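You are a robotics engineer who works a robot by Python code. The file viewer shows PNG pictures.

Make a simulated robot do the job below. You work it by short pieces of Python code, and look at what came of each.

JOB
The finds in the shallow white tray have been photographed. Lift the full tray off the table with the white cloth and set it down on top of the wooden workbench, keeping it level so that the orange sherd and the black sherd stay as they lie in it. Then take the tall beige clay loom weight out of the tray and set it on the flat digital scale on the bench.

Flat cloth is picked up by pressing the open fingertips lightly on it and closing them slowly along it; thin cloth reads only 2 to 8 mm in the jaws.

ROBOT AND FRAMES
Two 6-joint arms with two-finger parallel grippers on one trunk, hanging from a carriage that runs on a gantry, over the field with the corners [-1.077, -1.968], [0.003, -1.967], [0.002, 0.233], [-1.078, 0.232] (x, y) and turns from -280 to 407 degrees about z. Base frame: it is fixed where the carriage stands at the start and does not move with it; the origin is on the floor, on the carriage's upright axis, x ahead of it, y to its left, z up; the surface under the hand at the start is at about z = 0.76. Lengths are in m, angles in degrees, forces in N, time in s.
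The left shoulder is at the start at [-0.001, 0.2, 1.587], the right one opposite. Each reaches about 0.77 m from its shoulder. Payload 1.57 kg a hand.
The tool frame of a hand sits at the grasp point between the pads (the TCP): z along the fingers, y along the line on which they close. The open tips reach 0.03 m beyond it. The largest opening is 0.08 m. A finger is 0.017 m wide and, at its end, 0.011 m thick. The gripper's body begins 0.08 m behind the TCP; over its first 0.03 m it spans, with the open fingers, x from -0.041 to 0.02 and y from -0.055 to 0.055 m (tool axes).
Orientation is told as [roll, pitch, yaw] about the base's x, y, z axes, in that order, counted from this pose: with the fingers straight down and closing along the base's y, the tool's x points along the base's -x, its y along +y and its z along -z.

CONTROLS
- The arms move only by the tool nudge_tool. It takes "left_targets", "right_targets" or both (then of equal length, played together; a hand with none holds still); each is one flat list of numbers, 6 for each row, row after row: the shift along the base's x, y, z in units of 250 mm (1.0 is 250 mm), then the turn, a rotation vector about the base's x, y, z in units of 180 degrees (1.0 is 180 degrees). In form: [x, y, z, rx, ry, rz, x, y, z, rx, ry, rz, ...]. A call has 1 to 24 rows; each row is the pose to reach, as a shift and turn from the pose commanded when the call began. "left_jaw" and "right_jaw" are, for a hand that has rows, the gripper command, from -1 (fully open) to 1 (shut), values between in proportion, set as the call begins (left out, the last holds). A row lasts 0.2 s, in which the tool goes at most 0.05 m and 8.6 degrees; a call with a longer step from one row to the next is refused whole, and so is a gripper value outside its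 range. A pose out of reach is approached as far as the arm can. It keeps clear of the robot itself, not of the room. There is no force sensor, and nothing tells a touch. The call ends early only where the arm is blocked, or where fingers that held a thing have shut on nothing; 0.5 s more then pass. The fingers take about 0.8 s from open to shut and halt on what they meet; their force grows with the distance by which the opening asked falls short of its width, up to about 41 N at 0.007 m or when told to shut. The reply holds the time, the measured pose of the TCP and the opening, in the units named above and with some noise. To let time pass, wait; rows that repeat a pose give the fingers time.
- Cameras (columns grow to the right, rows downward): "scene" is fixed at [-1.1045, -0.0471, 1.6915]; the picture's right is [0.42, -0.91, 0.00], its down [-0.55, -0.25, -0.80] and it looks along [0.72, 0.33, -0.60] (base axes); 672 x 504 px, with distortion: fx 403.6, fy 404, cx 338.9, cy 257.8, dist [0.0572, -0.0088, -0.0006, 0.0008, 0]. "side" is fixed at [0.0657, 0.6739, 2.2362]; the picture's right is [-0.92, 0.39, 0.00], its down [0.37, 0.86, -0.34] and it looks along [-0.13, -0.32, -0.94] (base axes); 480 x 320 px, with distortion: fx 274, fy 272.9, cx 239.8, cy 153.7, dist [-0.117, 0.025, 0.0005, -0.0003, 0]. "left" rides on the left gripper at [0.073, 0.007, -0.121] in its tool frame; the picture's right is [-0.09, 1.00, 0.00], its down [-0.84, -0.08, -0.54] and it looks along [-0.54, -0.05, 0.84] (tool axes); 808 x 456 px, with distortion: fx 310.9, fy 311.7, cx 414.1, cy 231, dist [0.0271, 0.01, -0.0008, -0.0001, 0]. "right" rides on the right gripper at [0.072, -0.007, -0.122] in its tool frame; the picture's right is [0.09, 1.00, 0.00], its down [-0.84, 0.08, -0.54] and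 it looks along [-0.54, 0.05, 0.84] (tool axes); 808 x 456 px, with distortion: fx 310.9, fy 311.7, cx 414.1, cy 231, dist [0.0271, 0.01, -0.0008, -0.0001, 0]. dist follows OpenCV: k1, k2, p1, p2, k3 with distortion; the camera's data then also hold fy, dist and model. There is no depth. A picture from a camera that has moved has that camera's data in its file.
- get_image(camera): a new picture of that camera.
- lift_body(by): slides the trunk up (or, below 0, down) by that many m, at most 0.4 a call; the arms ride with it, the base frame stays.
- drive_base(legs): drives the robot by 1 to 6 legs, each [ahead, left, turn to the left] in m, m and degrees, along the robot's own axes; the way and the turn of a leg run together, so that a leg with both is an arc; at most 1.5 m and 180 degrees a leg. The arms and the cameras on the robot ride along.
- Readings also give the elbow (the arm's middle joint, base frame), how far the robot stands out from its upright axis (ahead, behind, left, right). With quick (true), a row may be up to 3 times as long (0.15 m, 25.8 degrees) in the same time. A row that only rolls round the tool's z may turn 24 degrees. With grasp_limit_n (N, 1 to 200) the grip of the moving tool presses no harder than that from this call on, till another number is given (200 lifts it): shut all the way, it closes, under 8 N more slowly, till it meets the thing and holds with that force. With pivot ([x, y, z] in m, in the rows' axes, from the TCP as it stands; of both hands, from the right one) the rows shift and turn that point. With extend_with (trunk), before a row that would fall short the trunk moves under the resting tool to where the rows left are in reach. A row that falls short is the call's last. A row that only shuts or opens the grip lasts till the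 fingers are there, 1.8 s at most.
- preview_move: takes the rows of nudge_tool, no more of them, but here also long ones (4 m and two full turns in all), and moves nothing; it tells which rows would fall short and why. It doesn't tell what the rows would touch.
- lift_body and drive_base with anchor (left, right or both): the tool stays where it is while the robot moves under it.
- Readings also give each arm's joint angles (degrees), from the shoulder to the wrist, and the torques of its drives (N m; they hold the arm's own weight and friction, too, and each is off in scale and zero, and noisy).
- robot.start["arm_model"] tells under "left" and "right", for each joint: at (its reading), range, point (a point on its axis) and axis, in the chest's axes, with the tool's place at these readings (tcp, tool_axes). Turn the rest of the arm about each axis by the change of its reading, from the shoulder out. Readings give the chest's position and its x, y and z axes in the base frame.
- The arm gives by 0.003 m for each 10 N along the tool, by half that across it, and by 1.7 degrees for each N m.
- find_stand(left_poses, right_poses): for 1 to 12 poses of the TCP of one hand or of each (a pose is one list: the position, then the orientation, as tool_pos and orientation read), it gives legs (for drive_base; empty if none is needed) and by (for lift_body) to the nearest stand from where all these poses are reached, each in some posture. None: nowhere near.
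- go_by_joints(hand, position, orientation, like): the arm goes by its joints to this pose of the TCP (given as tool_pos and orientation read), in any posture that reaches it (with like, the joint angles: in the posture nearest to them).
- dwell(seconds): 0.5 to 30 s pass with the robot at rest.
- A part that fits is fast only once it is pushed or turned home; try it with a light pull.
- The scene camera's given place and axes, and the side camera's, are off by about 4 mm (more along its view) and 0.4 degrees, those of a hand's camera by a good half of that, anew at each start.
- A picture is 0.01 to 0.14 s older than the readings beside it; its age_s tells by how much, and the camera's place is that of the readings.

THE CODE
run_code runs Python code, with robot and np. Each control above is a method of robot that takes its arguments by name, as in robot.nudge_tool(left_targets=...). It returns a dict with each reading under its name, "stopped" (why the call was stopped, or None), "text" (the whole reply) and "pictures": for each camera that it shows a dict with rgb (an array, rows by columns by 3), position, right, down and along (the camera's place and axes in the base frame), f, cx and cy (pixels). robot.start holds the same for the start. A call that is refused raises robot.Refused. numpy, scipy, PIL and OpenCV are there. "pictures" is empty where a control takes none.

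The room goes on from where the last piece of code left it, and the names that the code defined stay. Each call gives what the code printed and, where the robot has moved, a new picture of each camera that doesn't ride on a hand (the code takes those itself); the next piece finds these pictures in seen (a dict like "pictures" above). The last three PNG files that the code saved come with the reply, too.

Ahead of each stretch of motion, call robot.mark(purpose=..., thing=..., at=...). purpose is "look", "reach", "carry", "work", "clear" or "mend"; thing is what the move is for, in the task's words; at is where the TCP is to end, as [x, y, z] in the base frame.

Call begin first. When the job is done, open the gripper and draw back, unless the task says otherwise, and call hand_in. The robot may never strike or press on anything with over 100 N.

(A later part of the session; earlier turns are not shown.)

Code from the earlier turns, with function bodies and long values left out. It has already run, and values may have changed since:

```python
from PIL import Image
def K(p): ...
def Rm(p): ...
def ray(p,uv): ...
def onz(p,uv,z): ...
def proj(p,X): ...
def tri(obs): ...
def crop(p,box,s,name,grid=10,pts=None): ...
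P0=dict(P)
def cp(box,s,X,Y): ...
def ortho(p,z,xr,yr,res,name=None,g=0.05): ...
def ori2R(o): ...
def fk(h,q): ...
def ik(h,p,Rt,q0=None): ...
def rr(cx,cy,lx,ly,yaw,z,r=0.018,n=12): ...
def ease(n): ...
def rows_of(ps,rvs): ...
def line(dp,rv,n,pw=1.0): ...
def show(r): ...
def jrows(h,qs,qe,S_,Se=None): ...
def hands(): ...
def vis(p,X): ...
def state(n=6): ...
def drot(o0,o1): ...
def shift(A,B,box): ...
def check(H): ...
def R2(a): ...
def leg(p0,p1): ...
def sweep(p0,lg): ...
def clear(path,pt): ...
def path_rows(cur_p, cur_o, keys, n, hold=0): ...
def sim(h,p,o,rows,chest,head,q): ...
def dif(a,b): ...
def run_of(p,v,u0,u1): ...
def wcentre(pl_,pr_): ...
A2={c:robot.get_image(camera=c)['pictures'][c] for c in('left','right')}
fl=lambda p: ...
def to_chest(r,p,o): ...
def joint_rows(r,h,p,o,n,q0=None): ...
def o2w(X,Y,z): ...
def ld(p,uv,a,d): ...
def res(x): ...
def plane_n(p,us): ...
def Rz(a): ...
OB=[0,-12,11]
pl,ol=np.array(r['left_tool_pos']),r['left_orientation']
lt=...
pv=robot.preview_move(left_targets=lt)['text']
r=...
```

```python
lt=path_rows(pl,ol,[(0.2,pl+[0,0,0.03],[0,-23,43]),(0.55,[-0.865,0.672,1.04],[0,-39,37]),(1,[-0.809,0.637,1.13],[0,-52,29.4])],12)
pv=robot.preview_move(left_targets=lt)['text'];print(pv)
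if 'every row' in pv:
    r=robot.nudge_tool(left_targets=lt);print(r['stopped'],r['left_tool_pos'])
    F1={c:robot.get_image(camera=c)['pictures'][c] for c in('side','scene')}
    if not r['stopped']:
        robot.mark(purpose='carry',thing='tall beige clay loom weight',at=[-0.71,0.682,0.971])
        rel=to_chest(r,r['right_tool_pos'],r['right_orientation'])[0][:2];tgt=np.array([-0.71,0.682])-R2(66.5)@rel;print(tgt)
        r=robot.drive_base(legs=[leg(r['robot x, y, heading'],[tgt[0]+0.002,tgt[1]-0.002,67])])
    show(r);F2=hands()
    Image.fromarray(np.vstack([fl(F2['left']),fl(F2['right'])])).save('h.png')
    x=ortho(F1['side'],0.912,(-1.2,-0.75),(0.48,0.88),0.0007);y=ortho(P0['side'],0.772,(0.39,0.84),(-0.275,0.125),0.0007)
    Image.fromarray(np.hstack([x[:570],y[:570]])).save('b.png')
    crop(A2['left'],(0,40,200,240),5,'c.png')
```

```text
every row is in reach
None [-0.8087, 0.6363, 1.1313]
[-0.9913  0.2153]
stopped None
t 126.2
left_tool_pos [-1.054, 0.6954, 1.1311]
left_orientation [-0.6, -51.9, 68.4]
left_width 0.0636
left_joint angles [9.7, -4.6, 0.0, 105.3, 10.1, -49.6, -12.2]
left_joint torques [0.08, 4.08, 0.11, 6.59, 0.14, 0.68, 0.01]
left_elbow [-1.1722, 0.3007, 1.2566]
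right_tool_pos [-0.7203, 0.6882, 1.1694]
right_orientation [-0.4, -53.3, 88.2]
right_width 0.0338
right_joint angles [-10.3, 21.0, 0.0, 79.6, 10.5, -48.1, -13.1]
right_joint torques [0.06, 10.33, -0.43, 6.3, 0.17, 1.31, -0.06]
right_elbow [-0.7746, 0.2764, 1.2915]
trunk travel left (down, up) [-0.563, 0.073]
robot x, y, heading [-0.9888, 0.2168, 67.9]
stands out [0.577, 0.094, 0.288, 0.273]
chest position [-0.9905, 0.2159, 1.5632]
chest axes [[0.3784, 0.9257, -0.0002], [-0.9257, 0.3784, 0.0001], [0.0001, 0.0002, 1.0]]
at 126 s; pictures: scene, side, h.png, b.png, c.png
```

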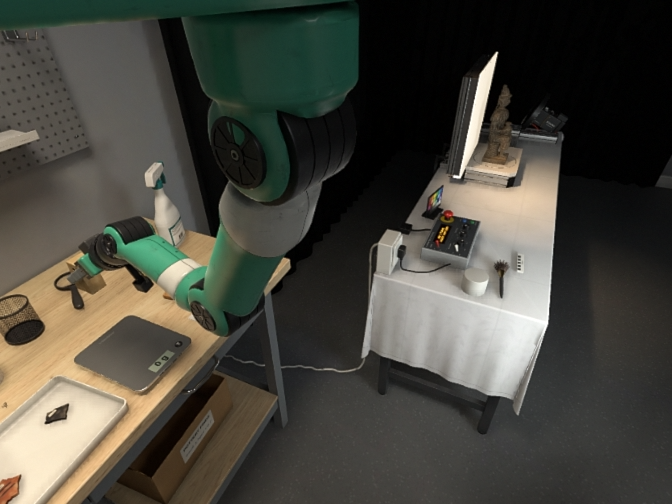

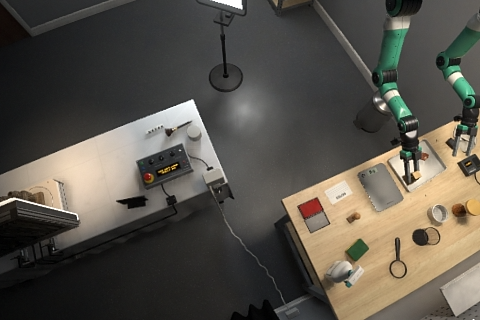

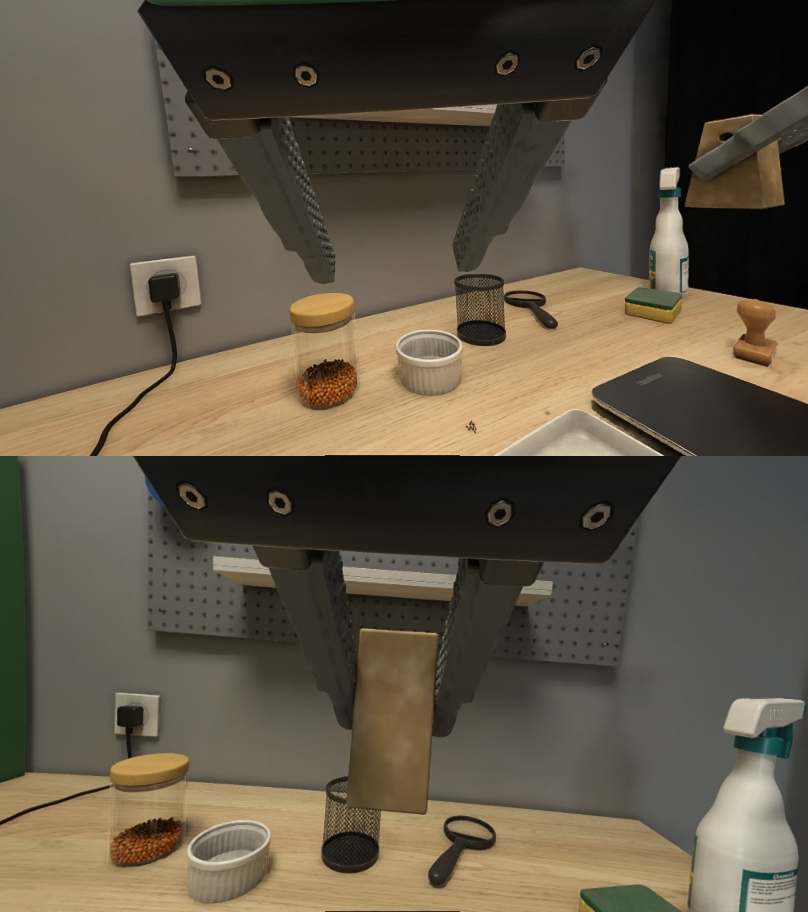

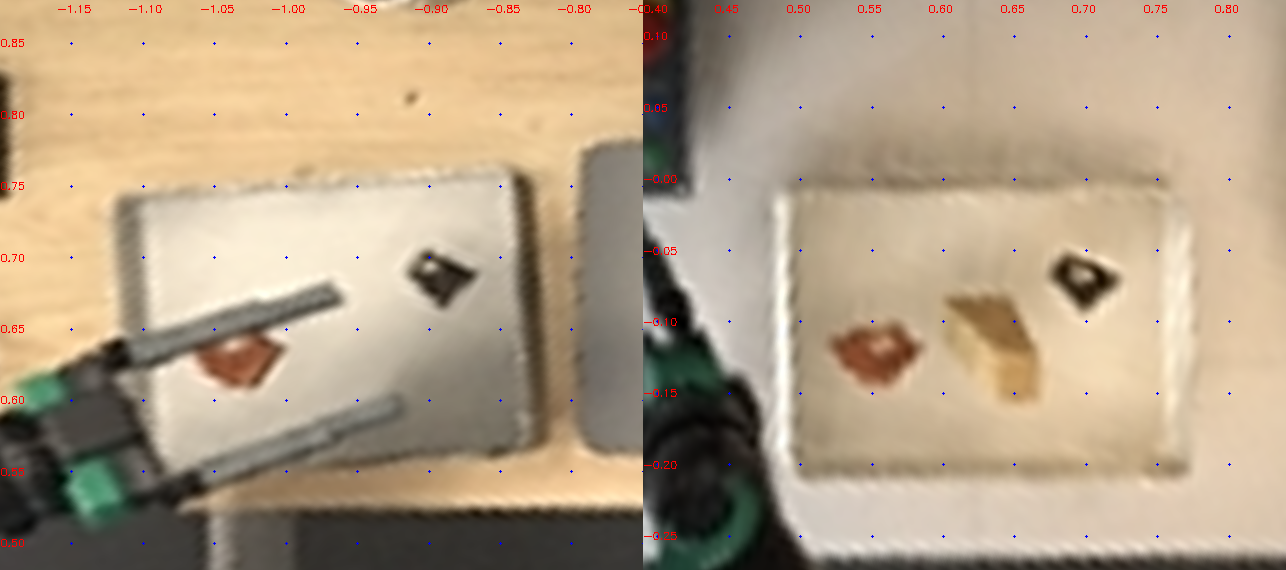

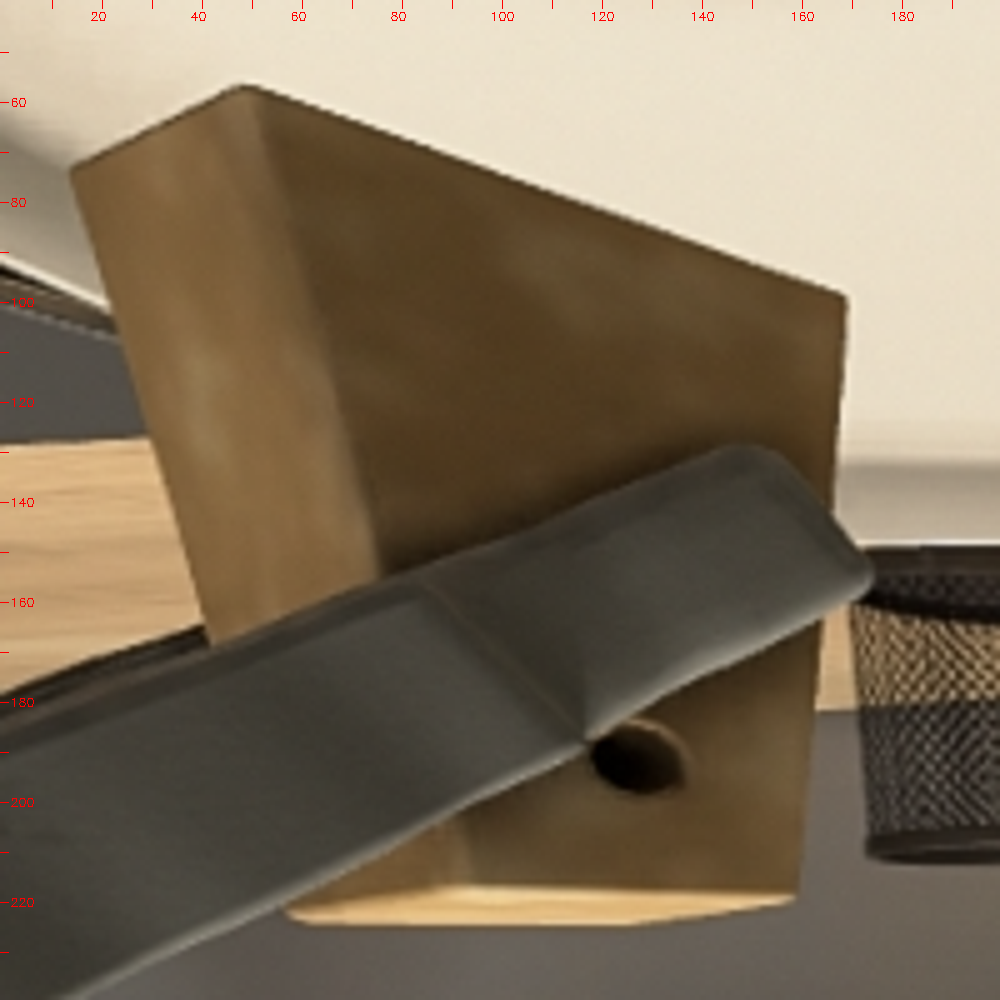

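```python
def side_pts(p,T,o,uvs):
    Rt=ori2R(o);n=Rt[:,1];a=np.array(T)+n*0.0167;out=[]
    fw=np.array([np.cos(np.radians(o[2])),np.sin(np.radians(o[2])),0])
    for uv in uvs:
        c,d=ray(p,uv);X=c+d*((a-c)@n)/(d@n)-T;out.append([X@fw,X[2]])
    return np.array(out)
print(side_pts(A2['left'],np.array([-0.9805,0.6172,1.015]),[-0.4,-53.3,110],[cp((0,40),5,*a) for a in((245,85),(848,297),(797,897),(472,885))]))
print(side_pts(F2['left'],np.array(r['right_tool_pos']),r['right_orientation'],[(807-767,455-209),(807-685,455-207)]))
pr,orr=np.array(r['right_tool_pos']),r['right_orientation']
for dz in(0.09,0.11): print(ik('right',*to_chest(r,[-0.711,0.682,0.971+dz],[0,-53.3,88.2]),r['right_joint angles']))
```

```text
[[-0.0127 -0.0489]
 [ 0.034  -0.0478]
 [ 0.0223  0.0252]
 [-0.0045  0.0242]]
[[-0.0122 -0.053 ]
 [ 0.0364 -0.0518]]
(array([ -8.4,  25.6,   0. ,  45.1,  28.7, -20.4, -34.5]), 0.0)
(array([ -8.4,  23. ,   0. ,  54.9,  21.7, -26.9, -26.9]), 0.0)
at 126 s; pictures: none, as the robot has not moved
```

```python
r=robot.lift_body(by=-0.10)
pr,orr=np.array(r['right_tool_pos']),r['right_orientation'];OW=[0,-52.1,88.5]
rt=path_rows(pr,orr,[(0.75,[-0.711,0.675,0.982],OW),(1,[-0.711,0.675,0.969],OW)],11)
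pv=robot.preview_move(right_targets=rt)['text'];print(pv)
if 'every row' in pv: r=robot.nudge_tool(right_targets=rt)
show(r);F3=hands();Image.fromarray(np.vstack([fl(F3['left']),fl(F3['right'])])).save('h.png')
crop(robot.get_image(camera='scene')['pictures']['scene'],(40,280,240,420),5,'a.png')
```

```text
every row is in reach
stopped None
t 130.4
left_tool_pos [-1.0535, 0.6947, 1.0312]
left_orientation [-0.6, -51.8, 68.3]
left_width 0.0636
left_joint angles [9.7, -4.6, 0.0, 105.2, 10.1, -49.5, -12.2]
left_joint torques [0.24, 4.17, 0.07, 6.41, 0.24, 0.68, -0.05]
left_elbow [-1.1737, 0.2994, 1.1575]
right_tool_pos [-0.7104, 0.6725, 0.9684]
right_orientation [-0.2, -52.2, 88.7]
right_width 0.0338
right_joint angles [-8.0, 22.4, 0.0, 53.4, 23.3, -26.2, -29.1]
right_joint torques [-0.47, 10.91, -0.44, 5.54, 0.21, 1.17, -0.03]
right_elbow [-0.7683, 0.2825, 1.196]
right joints allow a turn about the tool's z of [200.0, -140.0]
trunk travel left (down, up) [-0.463, 0.173]
robot x, y, heading [-0.9887, 0.2168, 67.9]
stands out [0.566, 0.094, 0.288, 0.271]
chest position [-0.9902, 0.2166, 1.4638]
chest axes [[0.3782, 0.9257, -0.0001], [-0.9257, 0.3782, 0.0], [0.0, 0.0001, 1.0]]
at 130 s; pictures: scene, side, h.png, a.png
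```

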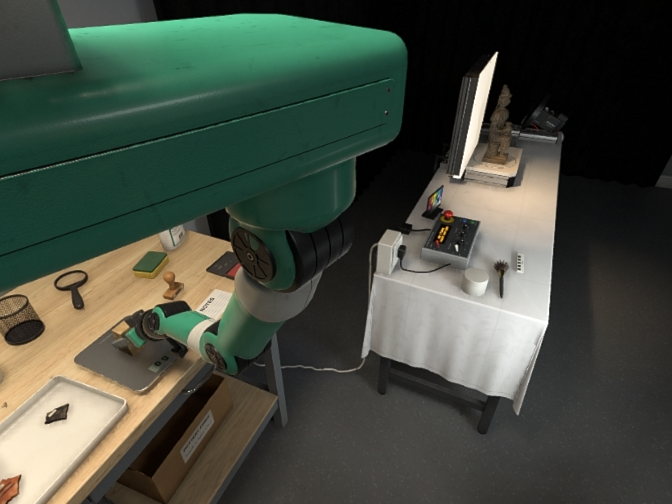

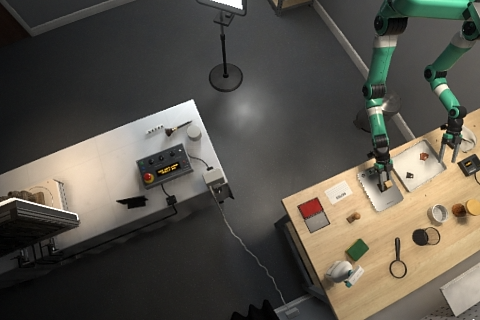

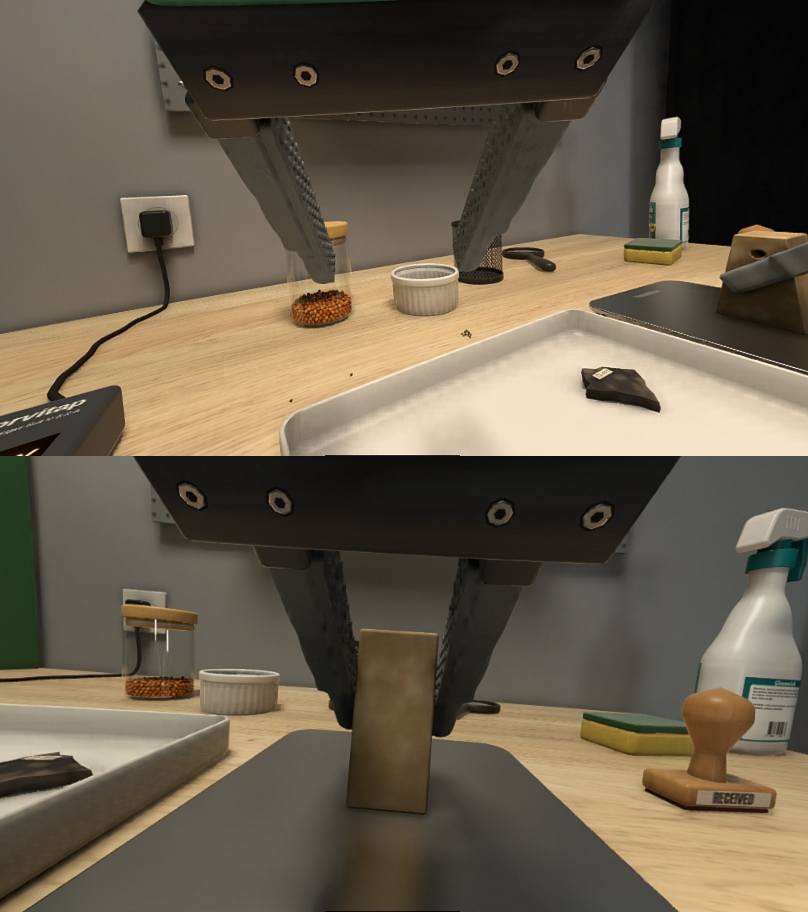

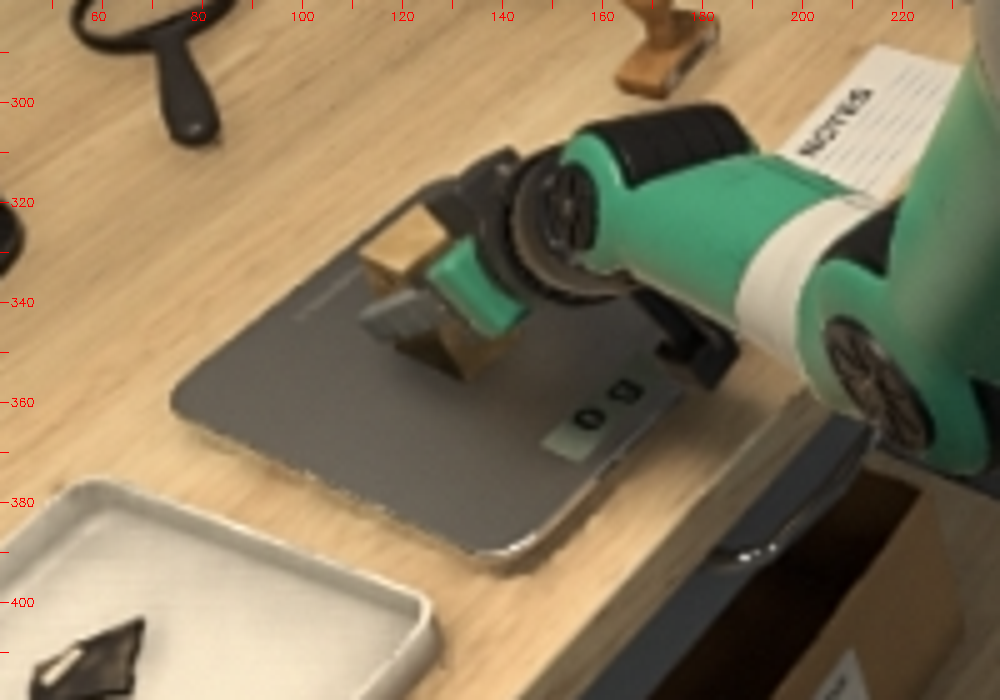

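```python
r=robot.nudge_tool(right_targets=line([0,0,-0.0022],[0,0,0],2));print(r['right_tool_pos'],r['right_joint torques'])
crop(robot.get_image(camera='scene')['pictures']['scene'],(40,280,240,420),5,'a.png')
```

```text
[-0.7087, 0.6738, 0.9681] [0.44, 9.1, -0.36, 4.05, -0.06, 0.56, -0.09]
at 131 s; pictures: scene, side, a.png
```

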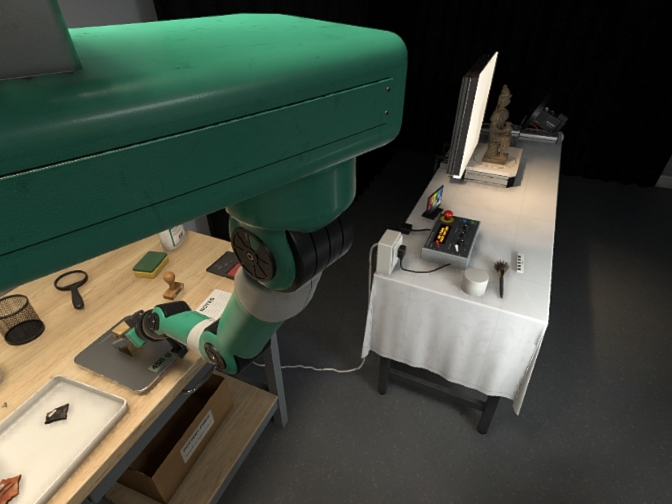

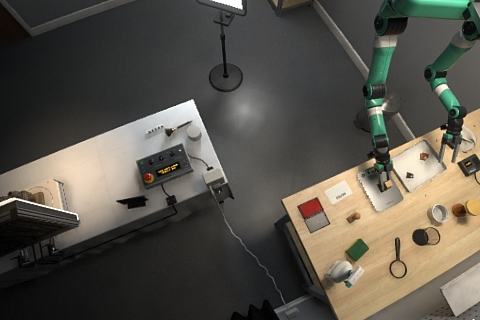

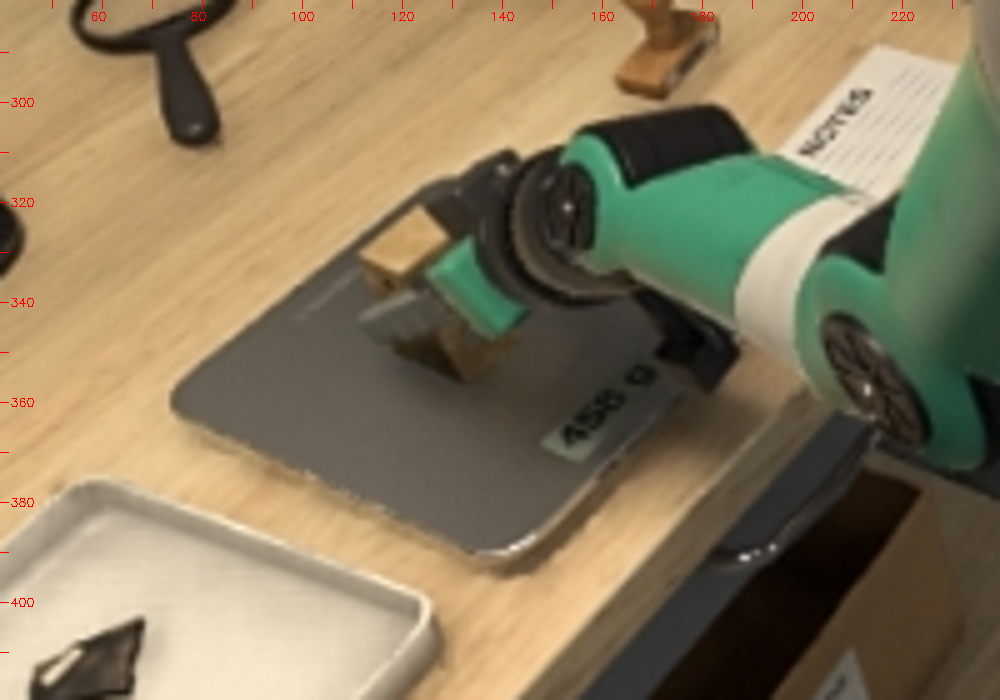

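```python
robot.mark(purpose='clear',thing='tall beige clay loom weight',at=[-0.712,0.584,1.057])
r=robot.nudge_tool(right_targets=[0]*6,right_jaw=-1);print(r['right_width'])
rt=line([-0.002,-0.09,0.09],[0,0,0],7);pv=robot.preview_move(right_targets=rt)['text'];print(pv)
if 'every row' in pv and r['right_width']>0.06: r=robot.nudge_tool(right_targets=rt)
show(r)
Z={c:robot.get_image(camera=c)['pictures'][c] for c in('side','scene','left','right')}
crop(Z['scene'],(0,270,260,504),4,'a.png')
Image.fromarray(np.vstack([ortho(p,0.905,(-1.45,-0.2),(0.48,1.12),0.0012) for p in(P0['side'],Z['side'])])).save('b.png')
Image.fromarray(np.vstack([fl(Z['left']),fl(Z['right'])])).save('h.png')
```

```text
0.0801
every row is in reach
stopped None
t 133.9
left_tool_pos [-1.0535, 0.6948, 1.0313]
left_orientation [-0.6, -51.8, 68.3]
left_width 0.0636
left_joint angles [9.7, -4.6, 0.0, 105.2, 10.1, -49.5, -12.2]
left_joint torques [0.22, 3.87, 0.13, 6.44, 0.21, 0.71, -0.01]
left_elbow [-1.1737, 0.2994, 1.1575]
right_tool_pos [-0.7126, 0.583, 1.0559]
right_orientation [-0.1, -52.5, 88.5]
right_width 0.0801
right_joint angles [-4.0, 1.7, 0.0, 103.5, 16.1, -55.0, -19.7]
right_joint torques [0.18, 5.75, -0.39, 5.41, 0.29, 0.91, -0.12]
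right_elbow [-0.7958, 0.1791, 1.1634]
right joints allow a turn about the tool's z of [0.0, 0.0]
trunk travel left (down, up) [-0.463, 0.173]
robot x, y, heading [-0.9887, 0.2168, 67.9]
stands out [0.489, 0.094, 0.288, 0.267]
chest position [-0.9901, 0.2166, 1.4638]
chest axes [[0.3782, 0.9257, 0.0], [-0.9257, 0.3782, 0.0], [0.0, 0.0, 1.0]]
at 134 s; pictures: scene, side, a.png, b.png, h.png
```

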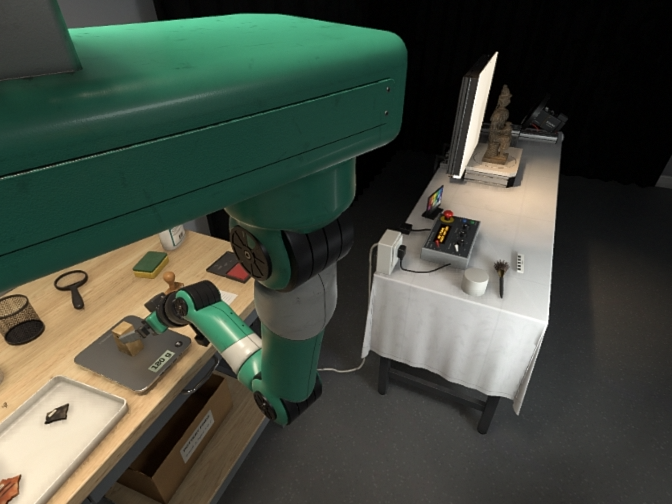

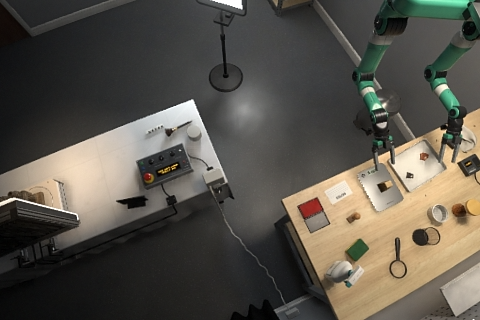

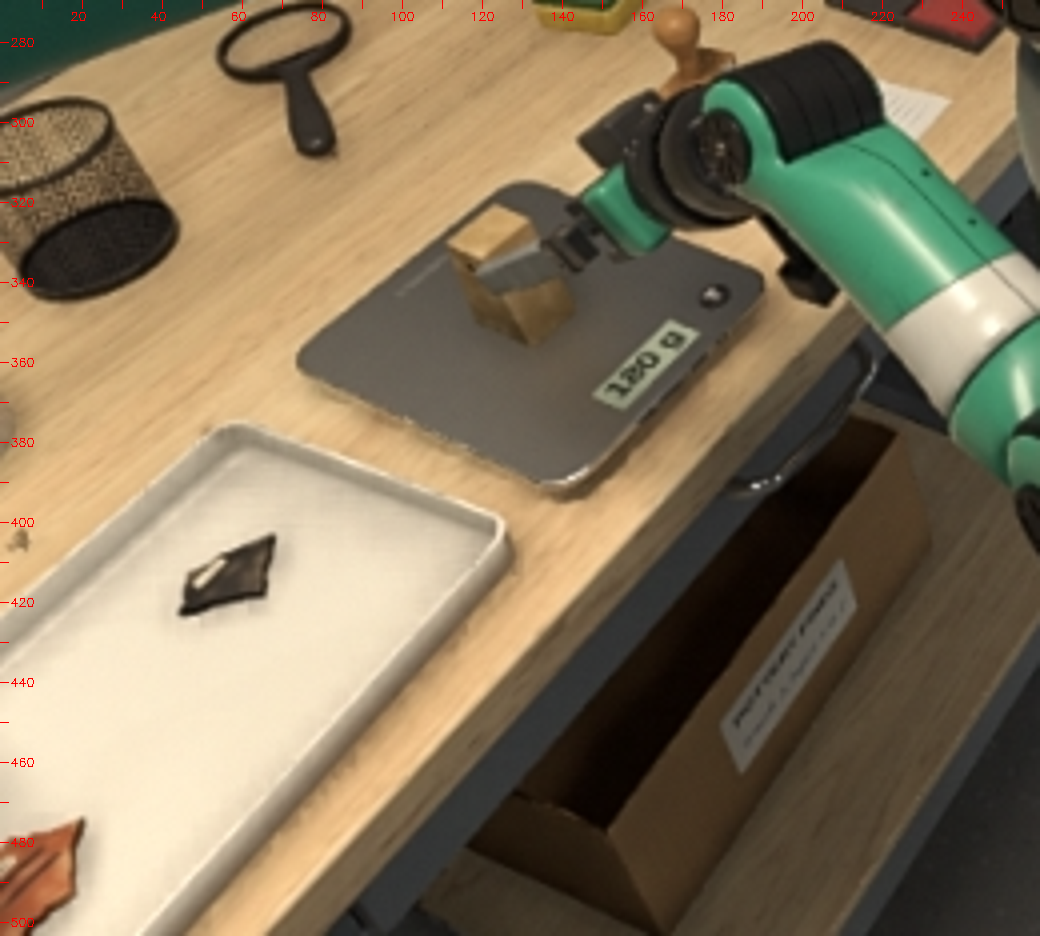

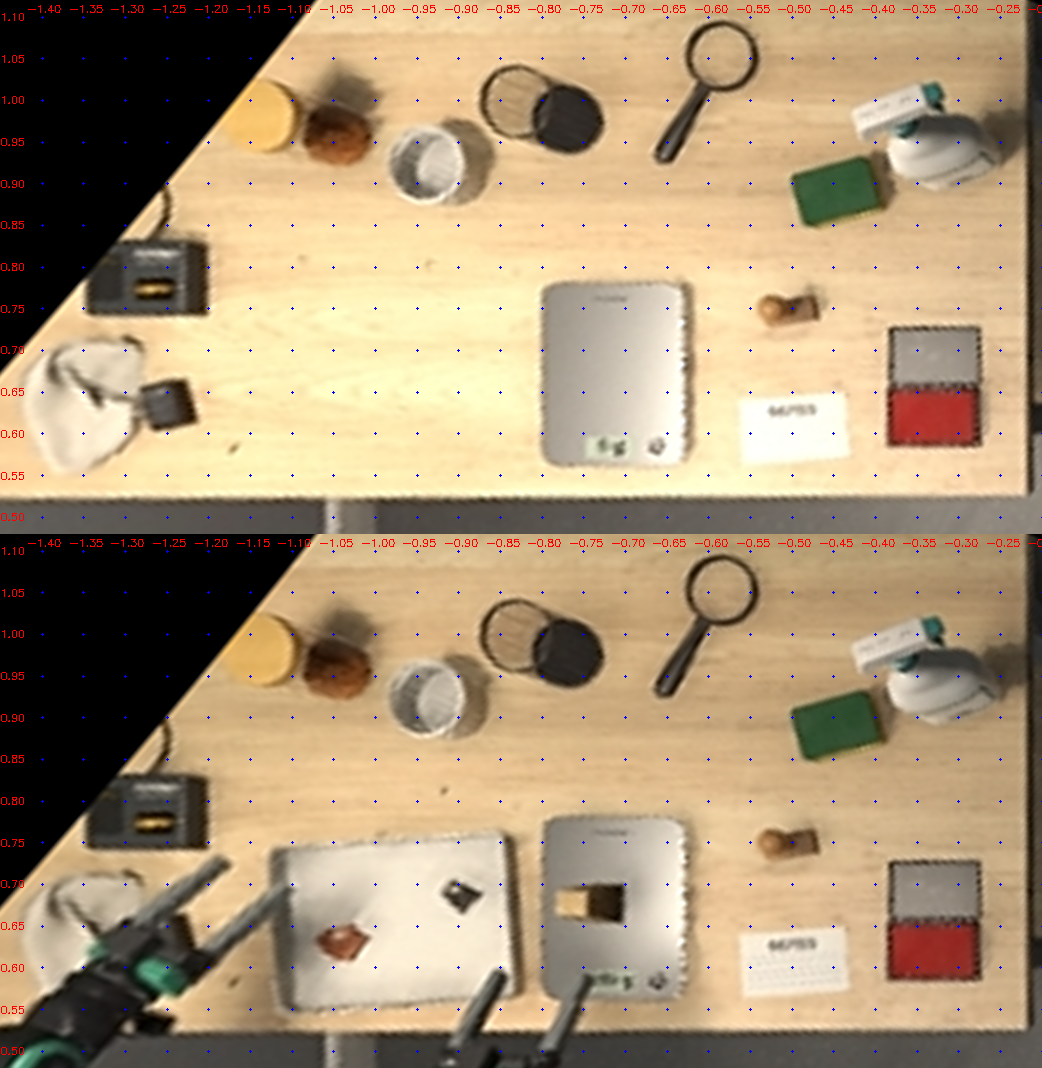

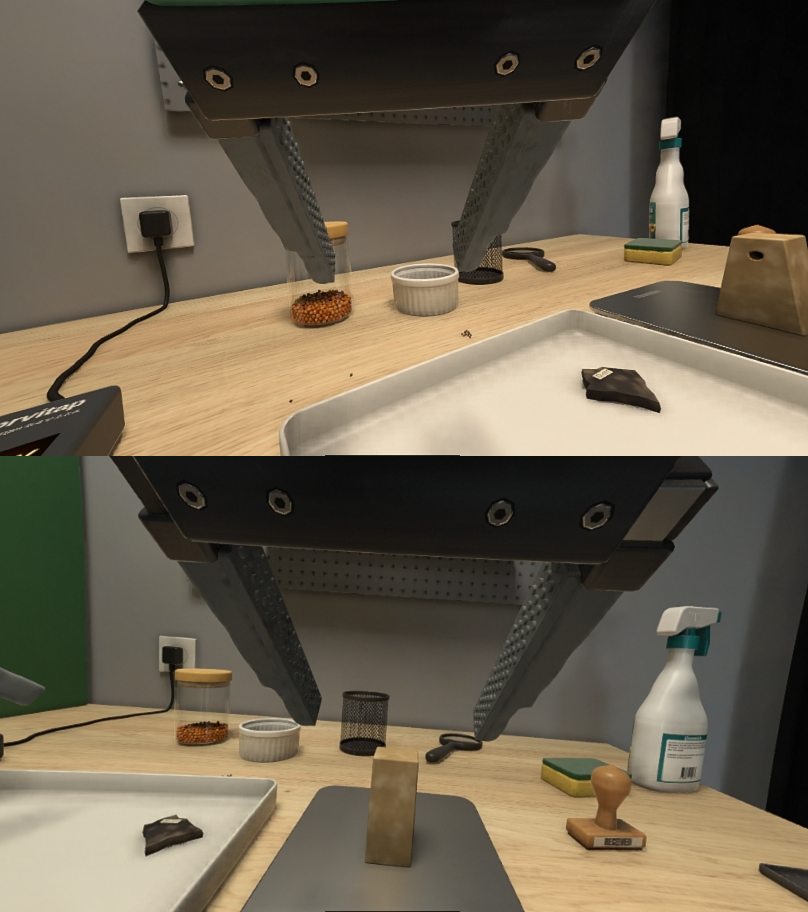

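Request:
hand_in()

```text
Handed in.
```

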